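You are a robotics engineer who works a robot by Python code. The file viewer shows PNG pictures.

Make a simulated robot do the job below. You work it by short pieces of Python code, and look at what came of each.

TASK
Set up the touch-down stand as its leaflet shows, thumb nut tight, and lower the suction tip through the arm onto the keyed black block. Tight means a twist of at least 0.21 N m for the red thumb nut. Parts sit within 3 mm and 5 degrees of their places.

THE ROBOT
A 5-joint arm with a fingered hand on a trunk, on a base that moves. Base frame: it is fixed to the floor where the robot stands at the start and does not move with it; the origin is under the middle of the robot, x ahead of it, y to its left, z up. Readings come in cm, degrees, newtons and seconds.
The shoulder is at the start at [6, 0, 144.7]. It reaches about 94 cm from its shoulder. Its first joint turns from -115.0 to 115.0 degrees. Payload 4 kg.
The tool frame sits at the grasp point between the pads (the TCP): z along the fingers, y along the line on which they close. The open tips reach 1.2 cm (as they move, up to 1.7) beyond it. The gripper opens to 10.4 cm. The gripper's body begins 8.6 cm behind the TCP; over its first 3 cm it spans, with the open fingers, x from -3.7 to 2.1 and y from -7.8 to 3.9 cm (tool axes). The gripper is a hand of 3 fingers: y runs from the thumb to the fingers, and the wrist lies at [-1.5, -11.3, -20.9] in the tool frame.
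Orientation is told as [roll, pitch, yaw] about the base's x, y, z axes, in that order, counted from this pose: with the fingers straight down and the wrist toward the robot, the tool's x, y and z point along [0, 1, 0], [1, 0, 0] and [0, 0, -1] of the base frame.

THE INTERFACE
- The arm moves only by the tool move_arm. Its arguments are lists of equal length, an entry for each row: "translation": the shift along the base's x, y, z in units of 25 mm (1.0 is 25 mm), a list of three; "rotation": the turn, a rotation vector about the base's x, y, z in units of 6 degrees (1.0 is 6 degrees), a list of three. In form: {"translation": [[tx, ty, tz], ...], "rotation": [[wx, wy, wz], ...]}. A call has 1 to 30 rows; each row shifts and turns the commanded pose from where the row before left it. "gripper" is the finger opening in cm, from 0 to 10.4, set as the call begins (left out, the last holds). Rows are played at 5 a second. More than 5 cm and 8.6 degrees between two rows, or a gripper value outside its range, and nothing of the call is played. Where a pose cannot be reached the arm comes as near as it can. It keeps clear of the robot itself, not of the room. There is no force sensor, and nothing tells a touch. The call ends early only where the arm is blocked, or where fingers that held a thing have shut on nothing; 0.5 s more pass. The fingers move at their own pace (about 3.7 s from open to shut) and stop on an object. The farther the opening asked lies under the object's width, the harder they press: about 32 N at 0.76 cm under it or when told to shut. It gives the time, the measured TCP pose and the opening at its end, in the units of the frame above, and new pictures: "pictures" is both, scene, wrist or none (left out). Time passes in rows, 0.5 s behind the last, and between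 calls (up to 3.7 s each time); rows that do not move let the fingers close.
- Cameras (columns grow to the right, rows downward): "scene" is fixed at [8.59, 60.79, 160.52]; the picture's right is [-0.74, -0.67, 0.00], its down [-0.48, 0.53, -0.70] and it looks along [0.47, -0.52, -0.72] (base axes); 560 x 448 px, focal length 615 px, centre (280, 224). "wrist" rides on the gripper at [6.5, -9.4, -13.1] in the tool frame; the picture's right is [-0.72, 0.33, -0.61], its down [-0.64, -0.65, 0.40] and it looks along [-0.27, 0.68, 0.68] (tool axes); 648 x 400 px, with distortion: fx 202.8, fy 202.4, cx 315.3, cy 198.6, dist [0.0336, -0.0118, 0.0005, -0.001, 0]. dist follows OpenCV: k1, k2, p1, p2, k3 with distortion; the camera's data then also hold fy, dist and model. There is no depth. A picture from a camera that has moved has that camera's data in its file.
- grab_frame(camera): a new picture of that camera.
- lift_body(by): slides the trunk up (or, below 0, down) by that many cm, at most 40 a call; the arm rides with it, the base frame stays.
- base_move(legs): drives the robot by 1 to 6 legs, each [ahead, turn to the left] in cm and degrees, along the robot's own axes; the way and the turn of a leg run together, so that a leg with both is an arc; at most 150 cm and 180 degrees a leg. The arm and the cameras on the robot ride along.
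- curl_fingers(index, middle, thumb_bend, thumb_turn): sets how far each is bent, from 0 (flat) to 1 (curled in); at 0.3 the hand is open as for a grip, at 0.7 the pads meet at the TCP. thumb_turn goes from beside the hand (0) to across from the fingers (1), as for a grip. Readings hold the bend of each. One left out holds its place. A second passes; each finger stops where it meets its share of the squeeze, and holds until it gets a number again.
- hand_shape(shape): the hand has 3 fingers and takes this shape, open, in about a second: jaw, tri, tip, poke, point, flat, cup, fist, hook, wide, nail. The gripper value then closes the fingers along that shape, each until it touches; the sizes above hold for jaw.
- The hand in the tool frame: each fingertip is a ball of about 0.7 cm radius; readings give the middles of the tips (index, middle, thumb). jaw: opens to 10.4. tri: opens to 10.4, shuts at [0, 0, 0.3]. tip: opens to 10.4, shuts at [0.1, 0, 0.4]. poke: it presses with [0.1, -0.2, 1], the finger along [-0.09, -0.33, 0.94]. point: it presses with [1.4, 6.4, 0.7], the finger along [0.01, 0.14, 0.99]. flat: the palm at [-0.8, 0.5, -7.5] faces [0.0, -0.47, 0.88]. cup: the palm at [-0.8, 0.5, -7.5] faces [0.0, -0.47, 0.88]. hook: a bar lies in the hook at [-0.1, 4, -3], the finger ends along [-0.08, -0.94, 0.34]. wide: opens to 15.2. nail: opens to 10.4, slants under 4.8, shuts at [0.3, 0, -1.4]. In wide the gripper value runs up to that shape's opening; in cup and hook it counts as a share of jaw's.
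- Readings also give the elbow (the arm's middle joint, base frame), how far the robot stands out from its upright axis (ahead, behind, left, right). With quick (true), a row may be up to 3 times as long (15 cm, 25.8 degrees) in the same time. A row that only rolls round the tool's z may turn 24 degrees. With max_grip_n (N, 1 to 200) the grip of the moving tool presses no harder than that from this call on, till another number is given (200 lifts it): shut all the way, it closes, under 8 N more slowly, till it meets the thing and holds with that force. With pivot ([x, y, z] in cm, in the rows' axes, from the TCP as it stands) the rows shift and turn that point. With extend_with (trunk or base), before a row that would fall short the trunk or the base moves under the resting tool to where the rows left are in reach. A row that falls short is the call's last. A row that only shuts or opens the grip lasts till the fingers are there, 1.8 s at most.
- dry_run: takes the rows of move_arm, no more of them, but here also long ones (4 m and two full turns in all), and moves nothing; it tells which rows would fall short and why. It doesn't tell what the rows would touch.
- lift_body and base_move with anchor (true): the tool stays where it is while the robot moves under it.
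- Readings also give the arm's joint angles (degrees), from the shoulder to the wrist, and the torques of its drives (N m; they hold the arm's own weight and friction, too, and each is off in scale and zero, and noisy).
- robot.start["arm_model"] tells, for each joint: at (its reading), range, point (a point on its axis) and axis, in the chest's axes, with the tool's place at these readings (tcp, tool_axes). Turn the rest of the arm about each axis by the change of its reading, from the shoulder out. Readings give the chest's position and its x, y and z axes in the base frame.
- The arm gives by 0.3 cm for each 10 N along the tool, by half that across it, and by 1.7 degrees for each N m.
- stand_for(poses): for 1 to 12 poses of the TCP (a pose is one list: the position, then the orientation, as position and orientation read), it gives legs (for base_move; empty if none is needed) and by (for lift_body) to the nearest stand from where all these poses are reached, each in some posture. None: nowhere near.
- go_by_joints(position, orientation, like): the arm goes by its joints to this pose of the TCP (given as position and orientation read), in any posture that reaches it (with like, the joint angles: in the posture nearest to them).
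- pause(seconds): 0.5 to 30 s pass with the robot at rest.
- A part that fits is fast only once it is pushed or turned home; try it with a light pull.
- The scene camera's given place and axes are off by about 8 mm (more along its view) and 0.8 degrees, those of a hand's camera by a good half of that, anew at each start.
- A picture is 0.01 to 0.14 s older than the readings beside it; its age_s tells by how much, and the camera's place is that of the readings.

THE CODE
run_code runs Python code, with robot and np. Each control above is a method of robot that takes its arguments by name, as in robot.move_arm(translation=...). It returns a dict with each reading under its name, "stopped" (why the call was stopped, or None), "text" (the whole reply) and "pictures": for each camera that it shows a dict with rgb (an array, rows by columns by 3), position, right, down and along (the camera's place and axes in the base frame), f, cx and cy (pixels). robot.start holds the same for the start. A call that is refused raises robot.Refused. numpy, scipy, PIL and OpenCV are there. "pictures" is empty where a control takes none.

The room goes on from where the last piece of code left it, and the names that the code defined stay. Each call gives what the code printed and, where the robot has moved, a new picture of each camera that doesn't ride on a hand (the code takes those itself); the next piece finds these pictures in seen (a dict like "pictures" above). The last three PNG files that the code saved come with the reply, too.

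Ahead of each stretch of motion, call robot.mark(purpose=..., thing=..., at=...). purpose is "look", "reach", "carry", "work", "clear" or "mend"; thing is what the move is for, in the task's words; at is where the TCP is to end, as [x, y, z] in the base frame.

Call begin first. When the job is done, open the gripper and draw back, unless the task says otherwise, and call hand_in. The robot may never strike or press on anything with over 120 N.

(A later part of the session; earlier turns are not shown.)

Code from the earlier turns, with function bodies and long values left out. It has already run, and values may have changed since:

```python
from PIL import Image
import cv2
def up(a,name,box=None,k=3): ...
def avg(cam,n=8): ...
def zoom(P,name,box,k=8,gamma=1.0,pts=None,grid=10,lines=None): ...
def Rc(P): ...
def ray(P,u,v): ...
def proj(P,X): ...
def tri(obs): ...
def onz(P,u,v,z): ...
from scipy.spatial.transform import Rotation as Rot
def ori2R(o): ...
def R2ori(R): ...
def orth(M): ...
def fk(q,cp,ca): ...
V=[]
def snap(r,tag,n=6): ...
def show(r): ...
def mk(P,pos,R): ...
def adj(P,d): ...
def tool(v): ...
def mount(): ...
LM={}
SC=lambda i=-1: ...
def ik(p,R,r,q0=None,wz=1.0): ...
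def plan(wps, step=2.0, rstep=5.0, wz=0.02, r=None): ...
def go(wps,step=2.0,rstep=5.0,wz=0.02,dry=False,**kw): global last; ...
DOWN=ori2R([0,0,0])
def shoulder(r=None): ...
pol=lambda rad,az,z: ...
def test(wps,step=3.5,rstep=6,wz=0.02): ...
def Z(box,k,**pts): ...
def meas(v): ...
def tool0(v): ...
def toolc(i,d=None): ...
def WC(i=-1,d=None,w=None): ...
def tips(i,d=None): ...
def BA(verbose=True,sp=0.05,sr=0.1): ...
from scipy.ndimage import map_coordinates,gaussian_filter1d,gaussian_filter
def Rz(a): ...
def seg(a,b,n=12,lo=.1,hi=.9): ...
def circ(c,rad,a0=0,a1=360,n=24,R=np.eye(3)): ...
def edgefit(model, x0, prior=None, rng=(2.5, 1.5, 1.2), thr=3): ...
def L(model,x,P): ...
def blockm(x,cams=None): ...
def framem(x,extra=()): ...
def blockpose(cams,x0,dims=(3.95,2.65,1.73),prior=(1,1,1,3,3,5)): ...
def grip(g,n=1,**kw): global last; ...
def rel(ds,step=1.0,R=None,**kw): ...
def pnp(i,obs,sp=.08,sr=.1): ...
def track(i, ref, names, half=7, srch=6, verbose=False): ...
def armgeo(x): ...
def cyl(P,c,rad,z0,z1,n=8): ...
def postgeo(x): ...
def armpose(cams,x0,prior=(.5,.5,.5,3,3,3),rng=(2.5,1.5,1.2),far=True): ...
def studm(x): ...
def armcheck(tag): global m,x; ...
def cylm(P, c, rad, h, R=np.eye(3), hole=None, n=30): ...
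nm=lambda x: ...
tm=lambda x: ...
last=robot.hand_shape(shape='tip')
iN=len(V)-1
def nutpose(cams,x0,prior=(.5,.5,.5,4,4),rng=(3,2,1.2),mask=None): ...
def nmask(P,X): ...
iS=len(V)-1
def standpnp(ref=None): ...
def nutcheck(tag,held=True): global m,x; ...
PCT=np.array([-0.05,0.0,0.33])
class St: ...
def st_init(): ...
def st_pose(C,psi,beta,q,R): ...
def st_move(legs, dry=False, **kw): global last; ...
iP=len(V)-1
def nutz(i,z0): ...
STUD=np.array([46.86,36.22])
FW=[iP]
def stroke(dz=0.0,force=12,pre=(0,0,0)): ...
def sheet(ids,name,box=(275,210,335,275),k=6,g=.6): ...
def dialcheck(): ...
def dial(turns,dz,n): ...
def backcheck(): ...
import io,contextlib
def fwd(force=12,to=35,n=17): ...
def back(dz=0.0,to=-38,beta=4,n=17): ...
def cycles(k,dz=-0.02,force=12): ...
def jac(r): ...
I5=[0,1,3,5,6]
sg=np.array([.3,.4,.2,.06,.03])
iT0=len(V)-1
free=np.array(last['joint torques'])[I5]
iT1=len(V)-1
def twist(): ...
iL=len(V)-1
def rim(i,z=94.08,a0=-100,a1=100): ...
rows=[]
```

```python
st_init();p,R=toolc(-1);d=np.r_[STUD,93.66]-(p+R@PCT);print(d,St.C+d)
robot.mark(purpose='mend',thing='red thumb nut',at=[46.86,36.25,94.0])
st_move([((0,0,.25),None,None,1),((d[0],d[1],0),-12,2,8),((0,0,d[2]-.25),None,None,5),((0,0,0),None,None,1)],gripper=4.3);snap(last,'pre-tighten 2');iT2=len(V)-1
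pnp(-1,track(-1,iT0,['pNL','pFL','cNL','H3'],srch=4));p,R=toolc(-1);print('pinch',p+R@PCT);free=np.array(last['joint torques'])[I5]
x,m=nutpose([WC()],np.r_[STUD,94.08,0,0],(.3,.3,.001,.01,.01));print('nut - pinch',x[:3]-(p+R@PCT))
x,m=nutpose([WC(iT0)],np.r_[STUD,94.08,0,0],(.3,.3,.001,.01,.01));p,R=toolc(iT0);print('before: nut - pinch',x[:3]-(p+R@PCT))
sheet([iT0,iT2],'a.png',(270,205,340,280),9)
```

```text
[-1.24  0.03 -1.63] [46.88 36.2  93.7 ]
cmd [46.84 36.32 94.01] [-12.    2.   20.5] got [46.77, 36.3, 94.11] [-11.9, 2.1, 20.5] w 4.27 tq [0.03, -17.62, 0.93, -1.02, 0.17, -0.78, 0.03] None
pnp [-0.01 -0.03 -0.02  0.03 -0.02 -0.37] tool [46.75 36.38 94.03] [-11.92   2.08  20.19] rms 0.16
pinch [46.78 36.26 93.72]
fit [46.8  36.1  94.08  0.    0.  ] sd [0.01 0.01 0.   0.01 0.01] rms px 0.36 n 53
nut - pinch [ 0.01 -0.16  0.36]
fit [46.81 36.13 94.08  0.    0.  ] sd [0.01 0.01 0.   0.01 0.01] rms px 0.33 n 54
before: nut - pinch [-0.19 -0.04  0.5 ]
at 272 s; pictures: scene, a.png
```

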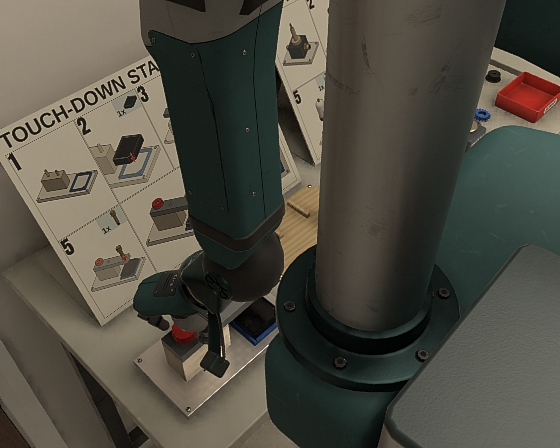

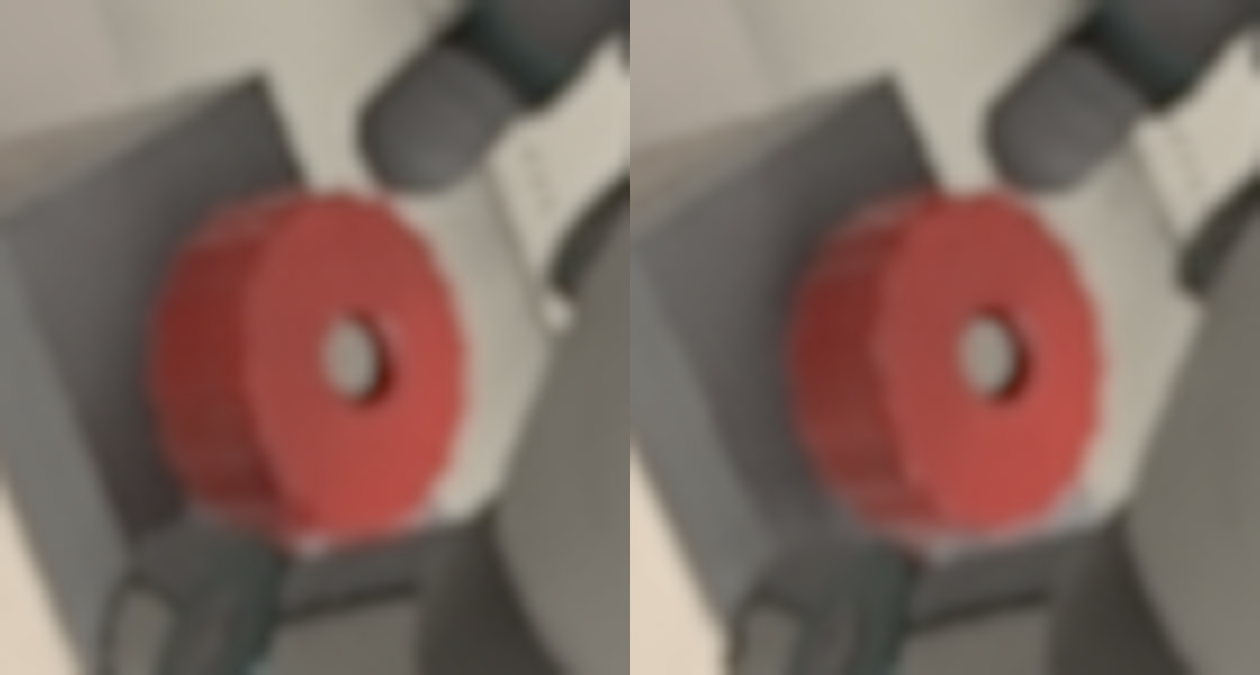

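```python
robot.mark(purpose='work',thing='red thumb nut',at=[46.85,36.1,94.0])
st_move([((0.02,-0.17,-0.06),None,None,1),((0,0,0),None,None,6),((0,-0.02,0),8.5,None,10)],gripper=0,max_grip_n=28);twist();iT3=len(V)-1
def phases(ids):
    rows=[]
    for i in ids:
        im,A,rs=rim(i);rows.append(np.clip(255*(np.clip(im,0,255)/255)**.6,0,255)[::-1])
        red=(im[...,0]-im[...,1])/(im[...,0]+im[...,1]);f=np.clip((red-red[-8:].mean(0))/(red[:10].mean(0)-red[-8:].mean(0)+1e-6),0,1);e=rs[0]+f.sum(0)*.01
        k=(A>np.radians(-75))&(A<np.radians(65));e=e-gaussian_filter1d(e,10);z=np.mean(e[k]*np.exp(16j*A[k]));print(i,'%.3f %.1f'%(2*abs(z),np.degrees(np.angle(z))/16))
    Image.fromarray(cv2.resize(np.vstack(rows).astype(np.uint8),None,fx=6,fy=2,interpolation=cv2.INTER_CUBIC)).save('b.png')
phases([iT0,iT2,iT1,iL,iT3]);sheet([iT1,iT3],'a.png',(270,205,340,280),9)
```

```text
cmd [46.91 36.01 93.98] [  8.5    2.   -10.28] got [47.06, 36.56, 93.96] [8.6, 1.7, -9.6] w 2.05 tq [0.58, -15.39, 0.65, 0.17, 0.15, 0.0, 0.13] None
pnp [-0.12 -0.   -0.03 -0.    0.02  0.05] tool [46.92 36.61 93.95] [ 8.56  1.69 -9.58] rms 0.15
pinch [46.91 36.61 93.62] [[0.02, 1.9, 0.4], [-0.79, -0.12, -5.98], [-0.43, -2.03, 0.33]]
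[-1.29 -0.75 -4.03 -0.25] Mz about stud -0.25
73 0.015 -3.4
77 0.011 7.8
74 0.019 -9.0
76 0.013 8.8
78 0.011 4.9
at 276 s; pictures: scene, b.png, a.png
```

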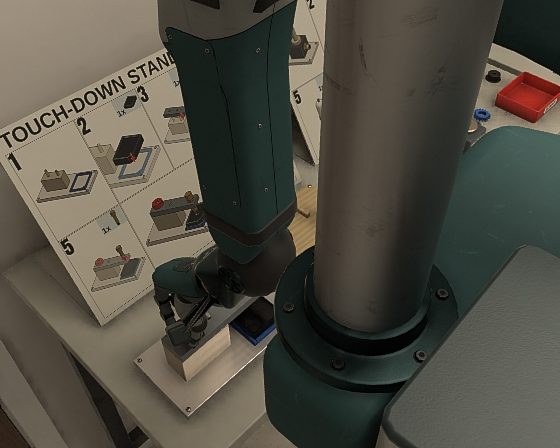

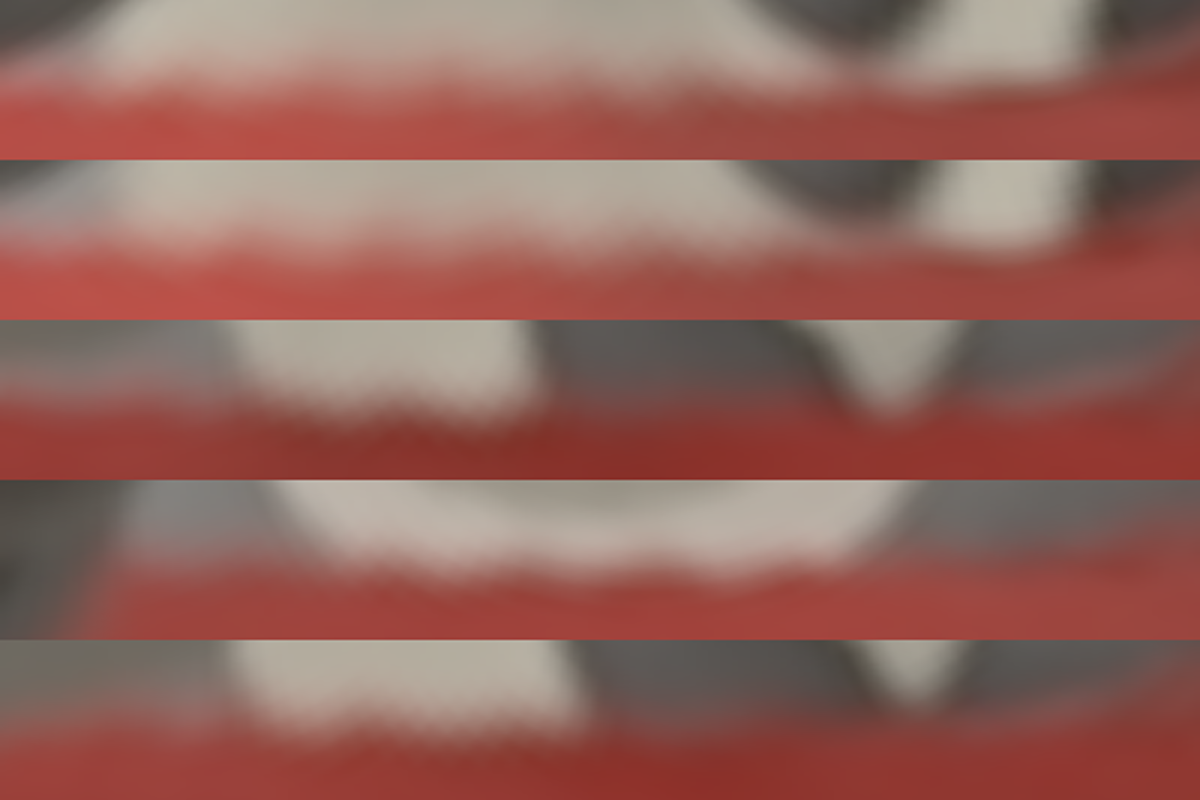

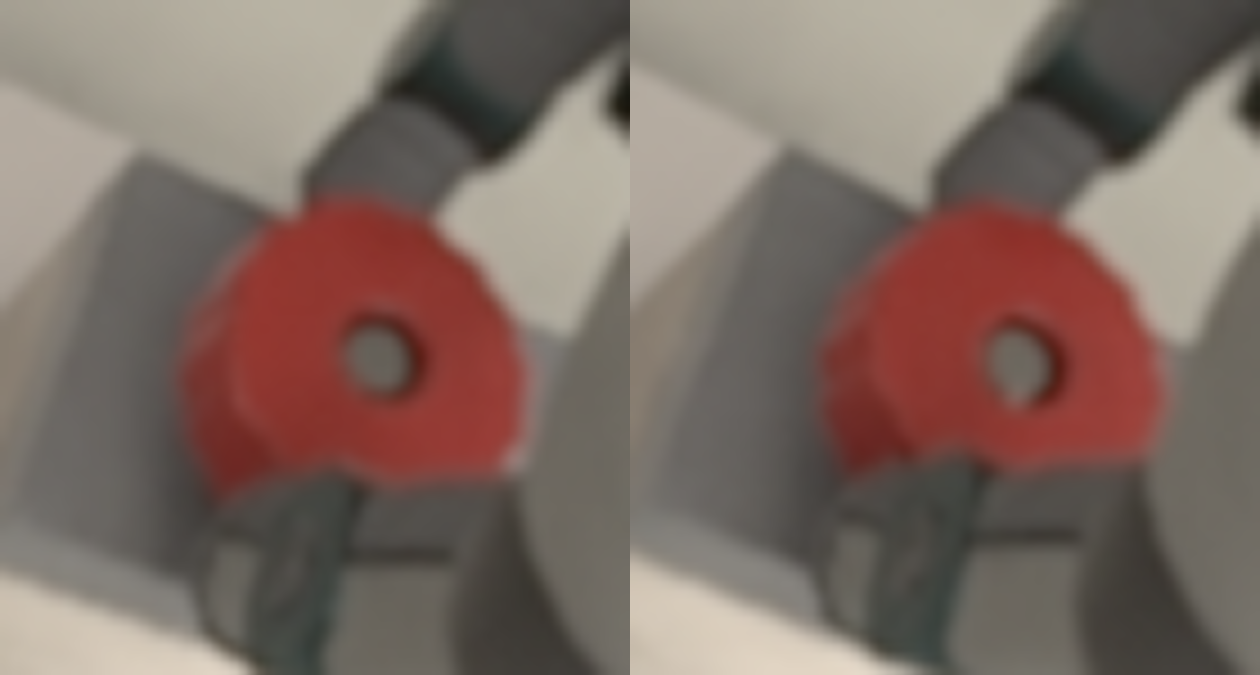

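```python
st_move([((0,0,0),None,None,1),((0,0,0),None,None,1)],gripper=4.3);t0=np.array(last['joint torques'])[I5]
t=np.array(V[iT3]['r']['joint torques'])[I5];print(np.linalg.lstsq(jac(last)[:,[0,1,2,5]]/sg[:,None],(t-t0)/sg,rcond=None)[0]);snap(last,'released');iR=len(V)-1
pnp(-1,track(-1,iS,['pNL','pFL','cNL'],srch=4));p,R=toolc(-1);print('pinch',p+R@PCT)
st_move([((0,0,2.6),-11,0,6)])
last=robot.hand_shape(shape='tri');show(last)
st_move([((0,0,-2.6),None,None,10),((0,0,0),None,None,2)],gripper=4.4);snap(last,'tri at nut');iT4=len(V)-1;print(last['fingertips'])
pnp(-1,track(-1,iT2,['pNL','pFL','cNL','H3'],srch=4));p,R=toolc(-1);print('pinch',p+R@PCT);free=np.array(last['joint torques'])[I5]
x,m=nutpose([WC()],np.r_[STUD,94.08,0,0],(.3,.3,.001,.01,.01));print('nut mid in tool',R.T@(x[:3]-[0,0,.5]-p),tips(-1))
phases([iT2,iT3,iR,iT4]);sheet([iT2,iT4],'a.png',(270,205,340,280),9)
```

```text
cmd [46.91 36.01 93.98] [  8.5    2.   -10.28] got [46.7, 36.02, 93.94] [8.7, 1.7, -10.2] w 4.39 tq [0.06, -17.54, 0.47, -1.37, 0.12, -0.71, 0.02] None
[-2.19 -0.74 -2.15 -0.25]
pnp [ 0.05  0.06  0.01  0.01 -0.01 -0.01] tool [46.83 36.11 93.97] [  8.65   1.76 -10.2 ] rms 0.05
pinch [46.82 36.12 93.63]
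cmd [46.86 36.12 96.56] [-11.     0.    18.14] got [46.91, 36.23, 96.58] [-10.9, -0.2, 18.2] w 4.32 tq [-0.13, -17.09, 1.23, -0.96, 0.15, -0.73, 0.01] None
{'stopped': None, 'time': 279.7, 'position': [46.89, 36.23, 96.55], 'orientation': [-10.8, -0.1, 18.1], 'grip_width': 10.12, 'fingertips': [[0.81, 5.72, 0.25], [-0.77, 5.39, 0.51], [-0.01, -5.96, 0.19]], 'joint angles': [-94.6, 69.7, 0.0, 113.2, 0.0, -41.5, -17.7], 'joint torques': [-0.18, -17.29, 0.59, -1.36, 0.17, -0.75, 0.06], 'robot x, y, heading': [0.05, 38.45, -90.5], 'chest position': [0.42, 38.58, 144.74]}
cmd [46.86 36.12 93.96] [-11.     0.    18.14] got [46.77, 36.13, 93.94] [-10.8, -0.1, 18.1] w 4.27 tq [-0.08, -17.44, 0.73, -1.18, 0.14, -0.64, 0.04] None
[[0.86, 2.91, 0.39], [-0.82, 2.87, 0.43], [0.05, -2.93, 0.23]]
pnp [-0.08 -0.04 -0.09  0.04 -0.01 -0.35] tool [46.71 36.17 93.91] [-10.85  -0.21  17.76] rms 0.19
pinch [46.75 36.06 93.59]
fit [46.83 36.14 94.08  0.   -0.  ] sd [0.01 0.01 0.   0.01 0.01] rms px 0.39 n 56
nut mid in tool [-0.    0.1   0.33] [[49.25 37.79 93.37]
 [49.72 36.2  93.65]
 [43.92 35.28 93.66]]
77 0.011 7.8
78 0.011 4.9
79 0.010 11.1
80 0.011 -1.1
at 282 s; pictures: scene, b.png, a.png
```

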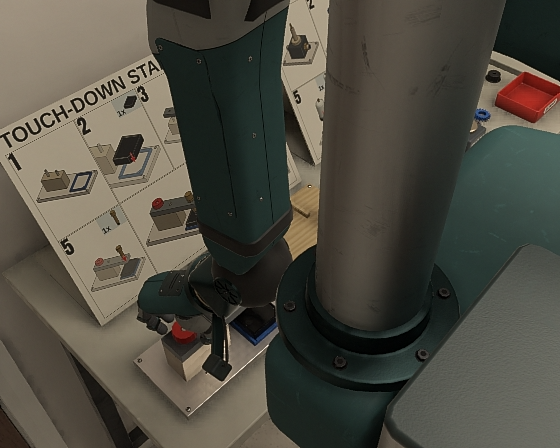

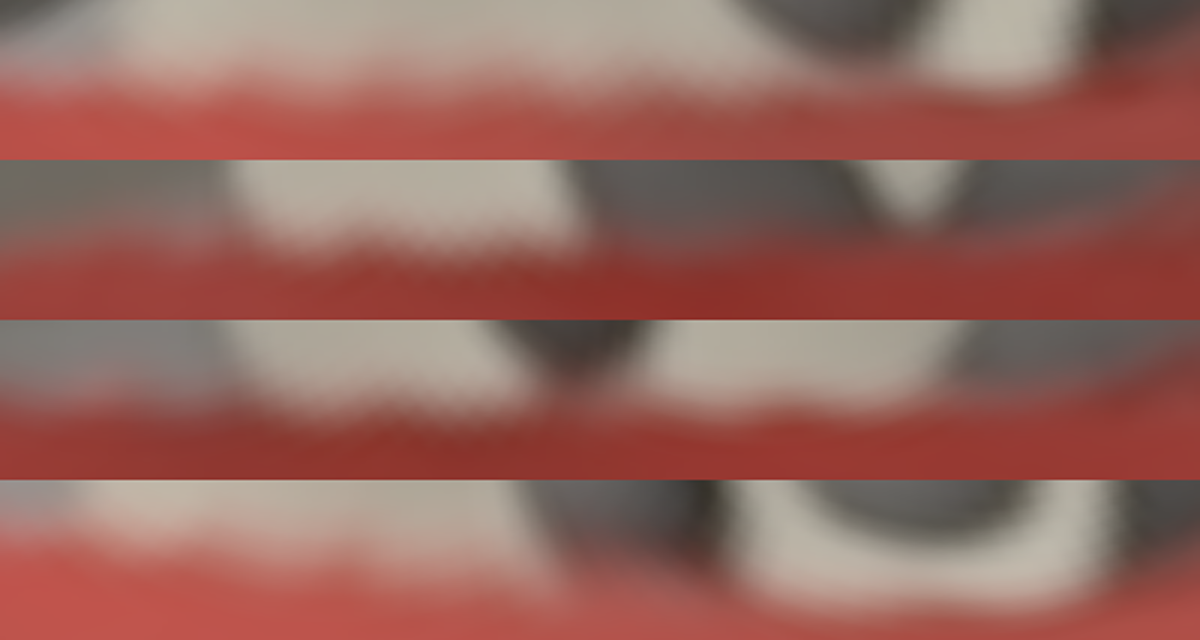

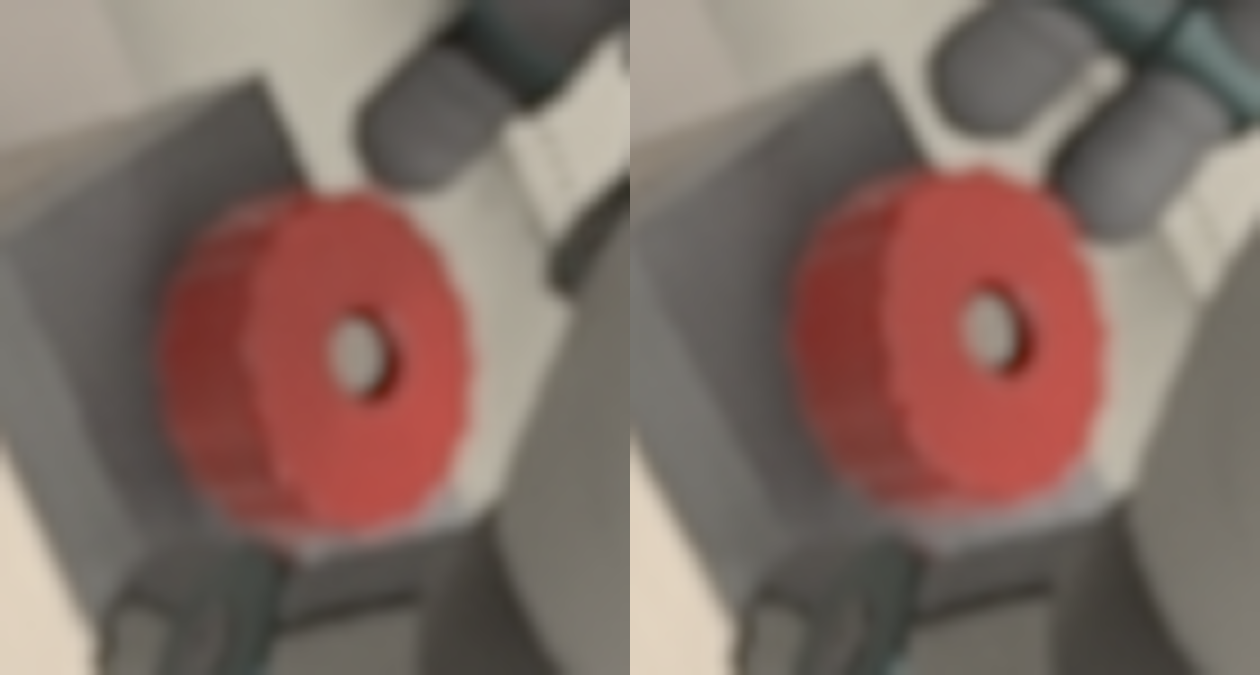

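```python
st_move([((0,0,0),None,None,1),((0,0,0),None,None,1),((0,0,0.02),8,None,10)],gripper=0,max_grip_n=36);twist();iT5=len(V)-1
phases([iR,iT3,iT5]);sheet([iT3,iT5],'a.png',(270,205,340,280),9)
```

```text
cmd [46.9  36.01 94.  ] [ 8.   -0.   -9.02] got [46.79, 36.32, 93.87] [7.8, -0.2, -8.2] w 2.07 tq [0.3, -17.98, 0.83, -1.4, 0.2, -1.05, 0.24] None
pnp [-0.05 -0.15 -0.   -0.02  0.01  0.09] tool [46.76 36.18 93.91] [ 7.8  -0.18 -8.17] rms 0.23
pinch [46.76 36.18 93.58] [[0.99, 1.73, 0.32], [-0.96, 1.86, 0.42], [-0.33, -1.77, 0.17]]
[ 0.08 -0.34  2.64 -0.22] Mz about stud -0.22
79 0.010 11.1
78 0.011 4.9
81 0.009 10.9
at 286 s; pictures: scene, b.png, a.png
```

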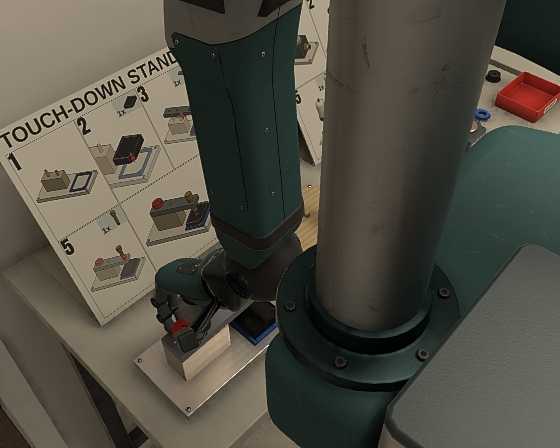

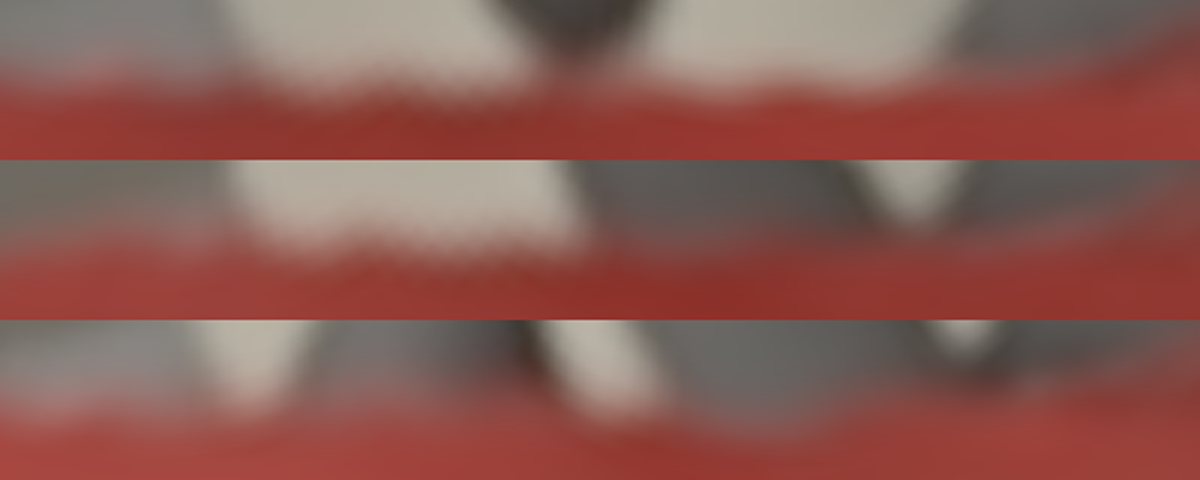

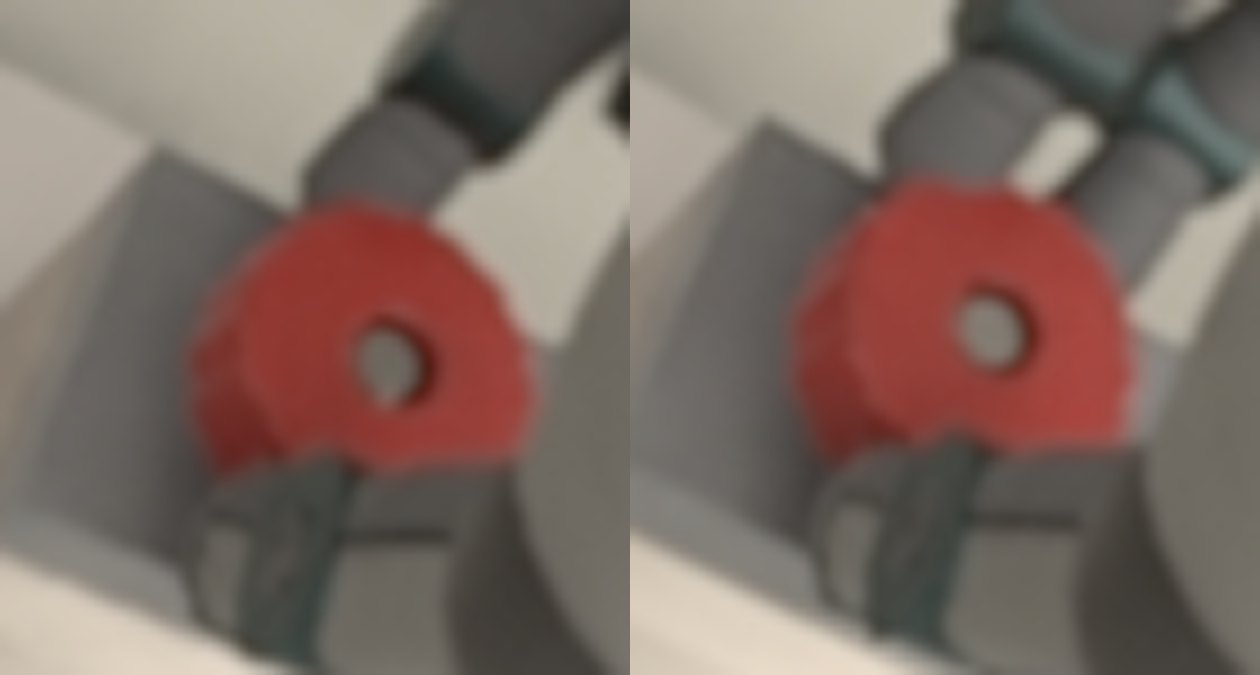

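```python
V[iT5]['W']['rgb']=avg('wrist',30)['rgb']
def side(i,z=94.08):
    P=WC(i)
    with contextlib.redirect_stdout(io.StringIO()):
        c=edgefit(lambda x:[(P,*circ([*x,z],1.53,-75,65,40))],STUD,[.3,.3],rng=(4,2,1.2))
    A=np.radians(np.arange(60,220,1.));zs=np.arange(94.2,92.8,-.02)
    X=np.stack([c[0]+1.53*np.cos(A)+0*zs[:,None],c[1]+1.53*np.sin(A)+0*zs[:,None],zs[:,None]+0*A],-1);uv=proj(P,X.reshape(-1,3)).reshape(len(zs),len(A),2).astype(np.float32)
    im=cv2.remap(P['rgb'].astype(np.float32),uv[...,0],uv[...,1],cv2.INTER_CUBIC);g=im@[.3,.59,.11];g=g/gaussian_filter1d(g,9,axis=1)
    return np.clip(128+(g-1)*900,0,255)
def sides(ids): Image.fromarray(cv2.resize(np.vstack([side(i) for i in ids]).astype(np.uint8),None,fx=6,fy=2,interpolation=cv2.INTER_CUBIC)).save('c.png')
st_move([((0,0,0),14.5,None,3)]);twist();iT6=len(V)-1;V[iT6]['W']['rgb']=avg('wrist',30)['rgb']
phases([iR,iT5,iT6]);sheet([iT5,iT6],'a.png',(270,205,340,280),9);sides([iT0,iT2,iT4,iR,iT5,iT6])
```

```text
cmd [46.89 35.98 93.99] [ 14.5  -0.  -17.6] got [46.83, 36.43, 94.09] [14.4, -0.4, -16.8] w 2.05 tq [0.16, -17.19, 0.87, -1.22, 0.18, -0.87, 0.43] None
pnp [-0.09 -0.12 -0.13 -0.02  0.02  0.06] tool [46.78 36.28 93.91] [ 14.34  -0.35 -16.74] rms 0.26
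pinch [46.79 36.32 93.58] [[0.99, 1.73, 0.32], [-0.92, 2.04, 0.35], [-0.44, -1.81, 0.17]]
[ 0.01  0.48  1.16 -0.46] Mz about stud -0.46
79 0.010 11.1
81 0.009 10.6
82 0.013 4.0
at 287 s; pictures: scene, b.png, a.png, c.png
```

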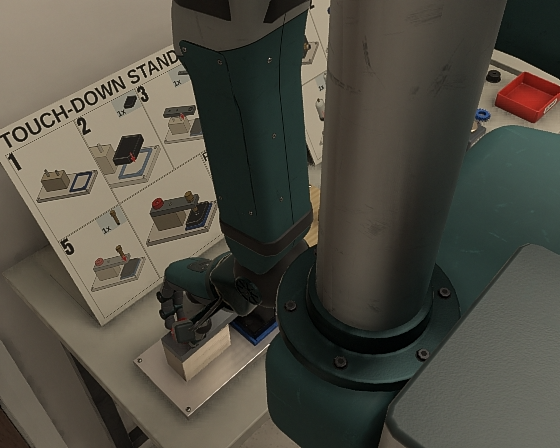

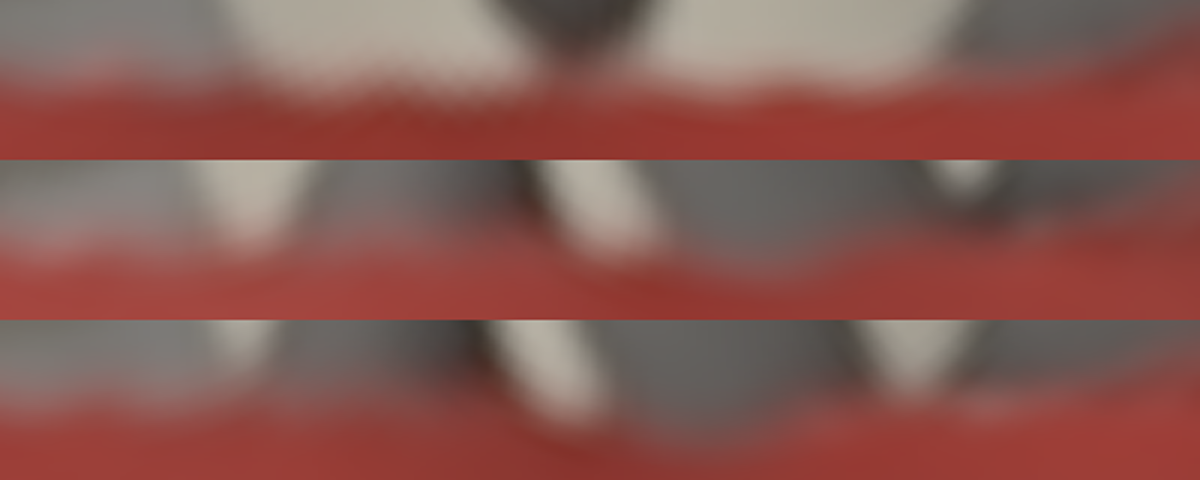

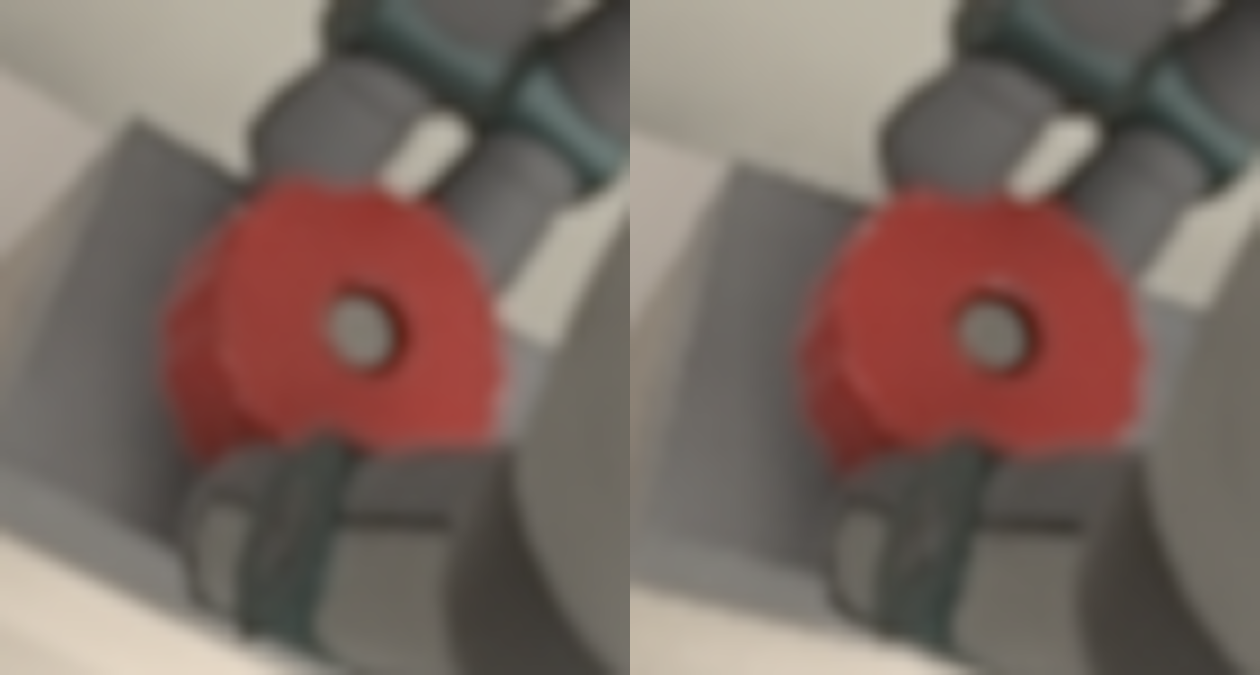

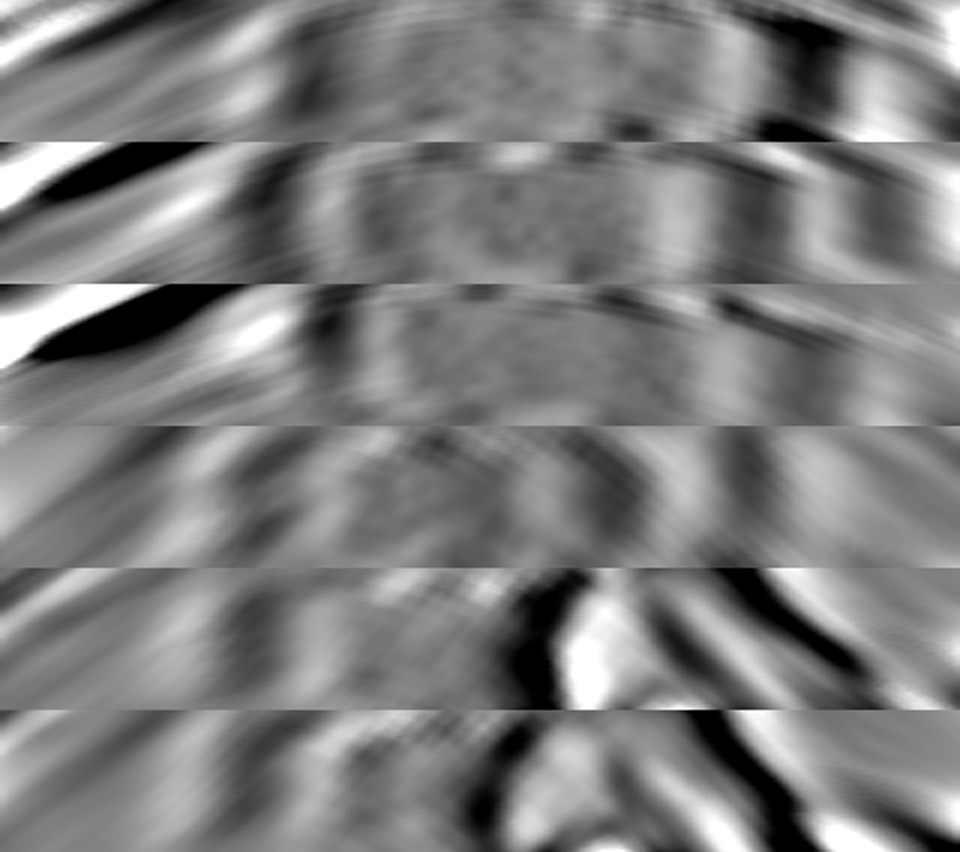

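```python
robot.mark(purpose='clear',thing='red thumb nut',at=[47,30,98])
st_move([((0,0,0),None,None,1)],gripper=4.4);t0=np.array(last['joint torques'])[I5]
t=np.array(V[iT6]['r']['joint torques'])[I5];print(np.linalg.lstsq(jac(last)[:,[0,1,2,5]]/sg[:,None],(t-t0)/sg,rcond=None)[0]);snap(last,'released 2',14);iR2=len(V)-1
pnp(-1,track(-1,iS,['pNL','pFL','cNL'],srch=4))
def side(i,z=94.08):
    P=WC(i);u=np.round(proj(P,[*STUD,z])[0]).astype(int);im=P['rgb'][u[1]-9:u[1]+10,u[0]-9:u[0]+10];w=np.clip(.12-(im[...,0]-im[...,1])/(im[...,0]+im[...,1]),0,1);g=np.arange(-9,10);w*=np.hypot(*np.meshgrid(g,g))<7.5
    c=onz(P,u[0]+(w.sum(0)@g)/w.sum(),u[1]+(w.sum(1)@g)/w.sum(),93.9)
    A=np.radians(np.arange(60,220,1.));zs=np.arange(94.2,92.8,-.02)
    X=np.stack([c[0]+1.53*np.cos(A)+0*zs[:,None],c[1]+1.53*np.sin(A)+0*zs[:,None],zs[:,None]+0*A],-1);uv=proj(P,X.reshape(-1,3)).reshape(len(zs),len(A),2).astype(np.float32)
    im=cv2.remap(P['rgb'].astype(np.float32),uv[...,0],uv[...,1],cv2.INTER_CUBIC);g=im@[.3,.59,.11];g=g/gaussian_filter1d(g,9,axis=1)
    return np.clip(128+(g-1)*900,0,255)
sides([iT0,iT1,iT2,iT3,iR,iT4,iT5,iT6,iR2])
zoom(WC(iN),'a.png',(195,0,295,115),9,0.7)
```

```text
cmd [46.89 35.98 93.99] [ 14.5  -0.  -17.6] got [46.83, 36.03, 94.06] [14.5, -0.2, -17.4] w 4.67 tq [0.15, -17.12, 0.74, -0.72, 0.16, -0.83, 0.0] None
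[ 1.17  1.17 -1.45 -0.52]
pnp [ 0.01  0.03 -0.05  0.    0.01 -0.01] tool [46.88 36.11 93.99] [ 14.55  -0.2  -17.47] rms 0.13
at 288 s; pictures: scene, c.png, a.png
```

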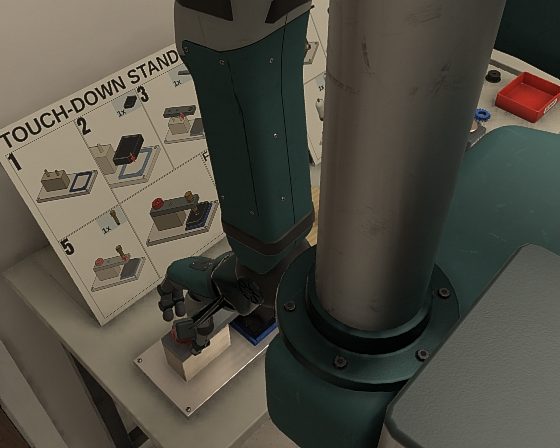

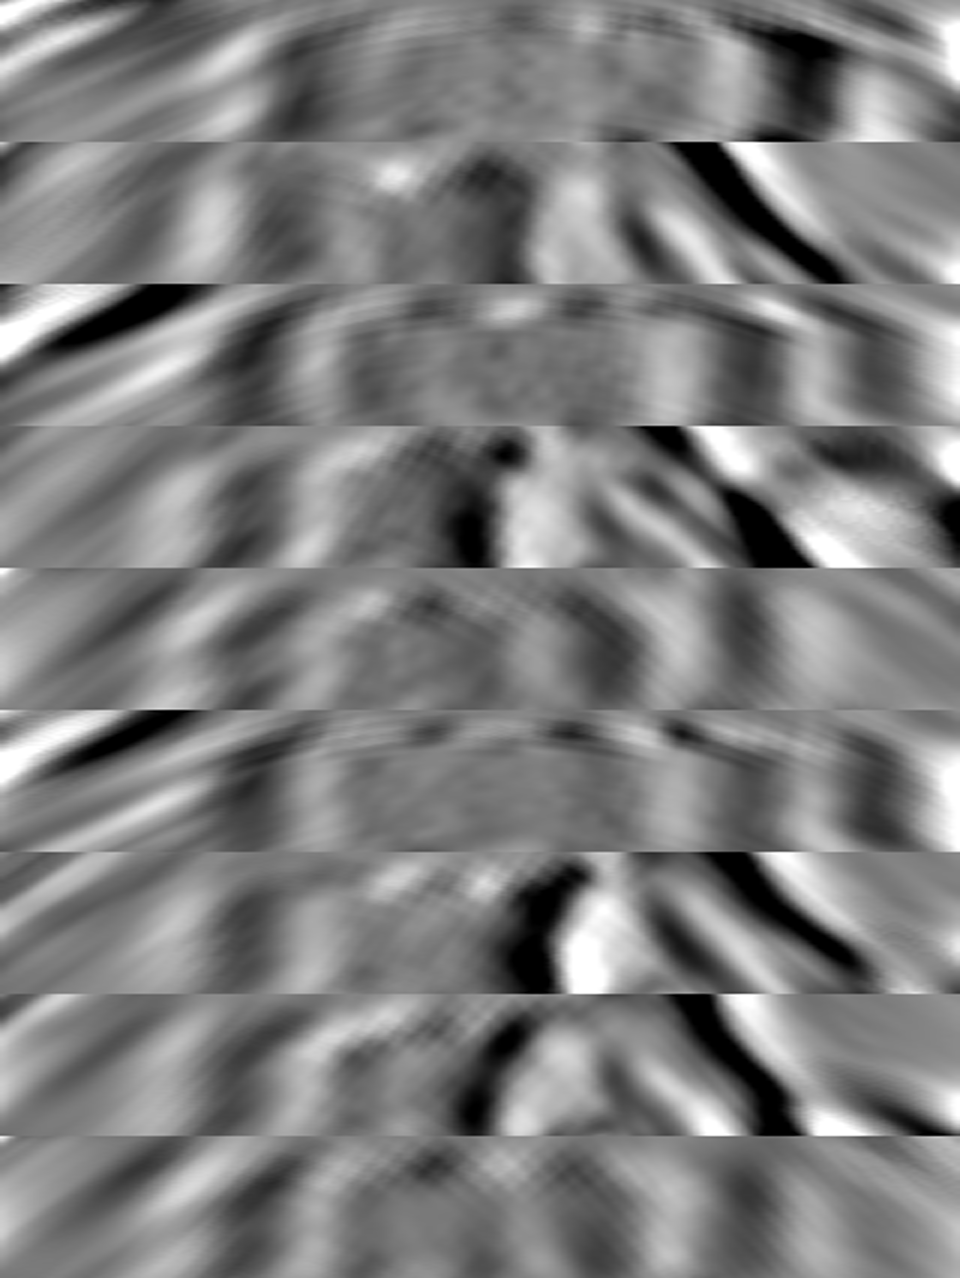

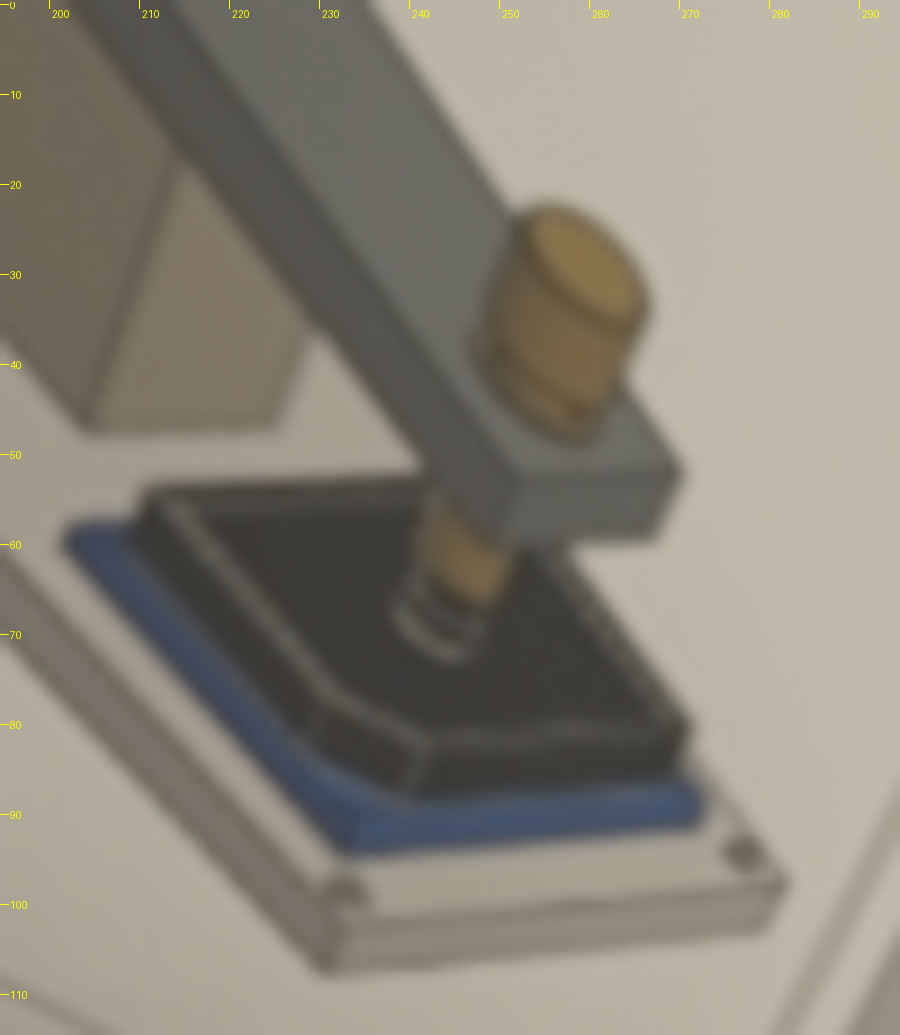

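```python
cams=[SC(2)]+[WC(i) for i in (3,13,15,1)]
TG=edgefit(tm,[*LM['tip'],1.08,1.5,.68,*LM['tip'][:2]])
robot.mark(purpose='reach',thing='suction tip',at=[TG[0],TG[1],92.2])
go([([46.85,36.0,96.2],ori2R([10,0,-12]),1.1),([47,33.5,97.3],DOWN,1.5),([48,18,97.3],DOWN,3),([48.8,6,96.7],DOWN,2.5),([TG[0],TG[1]+.4,95.6],DOWN,1.2),([TG[0],TG[1],94.5],DOWN,.5)],gripper=3.8);snap(last,'over tip');iTp=len(V)-1
pnp(-1,track(-1,iN,['pFR','tFL','tNL','lnut','lbl','pNR'],srch=4))
def tippose(cams,x0,prior=(.5,.5,.5,3,3),rng=(3,2,1.2),mask=None,ln=4.0):
    def mo(x):
        R=Rot.from_euler('xy',x[3:5],degrees=True).as_matrix();o=[]
        for P in cams:
            o+=cylm(P,x[:3],1.08,1.5,R);d=R.T@(P['position']-x[:3]);a=np.arctan2(d[1],d[0])
            for s in (1,-1):
                b=a+s*np.arccos(.68/np.hypot(*d[:2]));e=.68*np.array([np.cos(b),np.sin(b),0]);o.append((P,*seg(x[:3]+R@(e-[0,0,2.6]),x[:3]+R@(e-[0,0,ln]),12,0,1)))
        return o
    def m(x):
        if mask is None:return mo(x)
        return [(P,X[k],T[k]) for (P,X,T),(_,X0,_) in zip(mo(x),mo(np.array(x0))) for k in [mask(P,X0)] if k.any()]
    return edgefit(m,x0,prior,rng),m
Wc=WC();x,m=tippose([Wc],np.r_[TG[:3],0,0],(.5,.5,.001,.01,.01));p,R=toolc(-1);print('tip - tcp',x[:3]-p)
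zoom(Wc,'a.png',(240,190,370,320),7,0.7,lines=L(m,x,Wc))
```

```text
fit [49.02  3.04 92.58  1.08  1.49  0.68 49.04  3.03] sd [0.   0.   0.01 0.   0.01 0.   0.   0.01] rms px 0.33 n 348
{'stopped': None, 'time': 292.7, 'position': [49.05, 3.15, 94.5], 'orientation': [0.3, 0.4, -32.7], 'grip_width': 3.64, 'fingertips': [[0.75, 2.58, 0.45], [-0.92, 2.62, 0.34], [-0.04, -2.47, 0.25]], 'joint angles': [-57.9, 76.4, 0.0, 90.2, 0.0, -23.3, 0.3], 'joint torques': [0.02, -19.18, 0.71, -2.56, 0.13, -0.81, 0.01], 'robot x, y, heading': [0.05, 38.45, -90.5], 'chest position': [0.43, 38.57, 144.74]}
pnp [ 0.04  0.05 -0.07 -0.01  0.02 -0.37] tool [49.09  3.2  94.43] [  0.19   0.37 -33.14] rms 0.14
fit [49.06  3.17 92.58 -0.    0.  ] sd [0.01 0.01 0.   0.01 0.01] rms px 0.33 n 52
tip - tcp [-0.03 -0.03 -1.85]
at 293 s; pictures: scene, a.png
```

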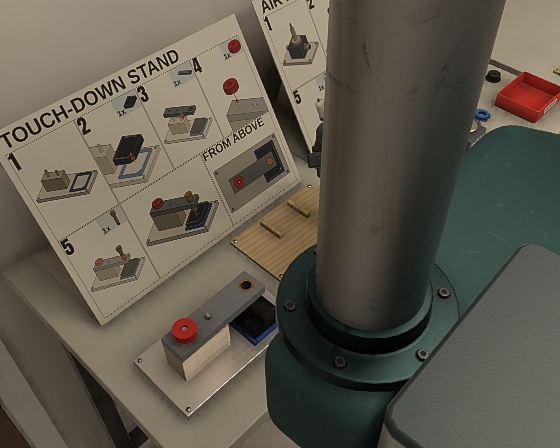

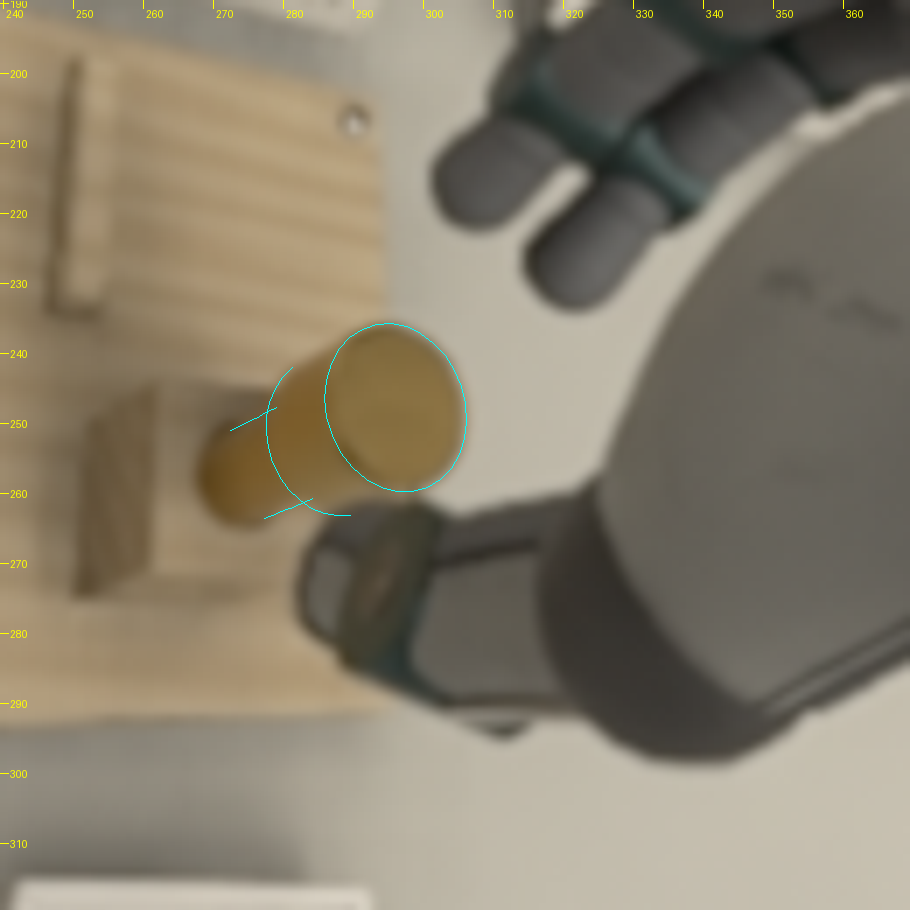

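```python
rel([(-0.09,0.0,-1.0),(-0.09,0.0,-2.25)],0.45,R=DOWN);snap(last,'at tip')
TR=['pFR','tFL','tNL','lnut','lbl','pNR','tFR']
pnp(-1,track(-1,iTp,TR,srch=4));x,m=tippose([WC()],np.r_[TG[:3],0,0],(.5,.5,.001,.01,.01));p,R=toolc(-1);TH=R.T@(x[:3]-p);print('tip in tool',TH)
if abs(TH[0])<.2 and abs(TH[1]-.1)<.25:
    grip(0,max_grip_n=14);snap(last,'tip gripped')
    pnp(-1,track(-1,iTp,TR,srch=4))
    tmask=lambda P,X:(proj(P,X)[:,1]<250) if 'dist' in P else np.ones(len(X),bool)
    x,m=tippose([WC()],np.r_[TG[:3],0,0],(.5,.5,.001,3,3),mask=tmask);p,R=toolc(-1);TH=R.T@(x[:3]-p);print('tip in tool',TH)
sheet([-2,-1],'a.png',(255,200,340,285),7)
```

```text
{'stopped': None, 'time': 294.3, 'position': [49.07, 3.13, 92.19], 'orientation': [0.1, -0.3, -32.7], 'grip_width': 3.64, 'fingertips': [[0.75, 2.58, 0.45], [-0.92, 2.62, 0.34], [0.01, -2.65, 0.33]], 'joint angles': [-58.0, 80.1, 0.0, 87.2, 0.0, -24.5, 0.2], 'joint torques': [-0.01, -18.94, 0.8, -2.64, 0.16, -0.81, 0.06], 'robot x, y, heading': [0.05, 38.45, -90.5], 'chest position': [0.42, 38.57, 144.74]}
pnp [ 0.02  0.09 -0.09 -0.01 -0.11 -0.27] tool [49.08  3.23 92.1 ] [  0.16  -0.35 -32.99] rms 0.76
fit [49.06  3.17 92.58 -0.    0.  ] sd [0.01 0.01 0.   0.01 0.01] rms px 0.40 n 60
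tip in tool [-0.06  0.02 -0.49]
{'stopped': None, 'time': 295.8, 'position': [49.05, 3.15, 92.15], 'orientation': [0.1, -0.3, -32.7], 'grip_width': 1.29, 'fingertips': [[0.93, 1.09, 0.44], [-0.94, 1.35, 0.39], [0.01, -1.59, 0.38]], 'joint angles': [-58.0, 80.1, 0.0, 87.2, 0.0, -24.5, 0.2], 'joint torques': [0.03, -19.55, 0.51, -2.6, 0.17, -0.81, 0.02], 'robot x, y, heading': [0.05, 38.45, -90.5], 'chest position': [0.43, 38.57, 144.73]}
pnp [ 0.01  0.1  -0.09 -0.03 -0.04 -0.34] tool [49.06  3.25 92.07] [  0.1   -0.3  -33.06] rms 0.28
fit [48.84  3.12 92.58  4.95 -1.7 ] sd [0.02 0.01 0.   0.7  0.47] rms px 0.44 n 35
tip in tool [-0.23 -0.11 -0.51]
at 296 s; pictures: scene, a.png
```

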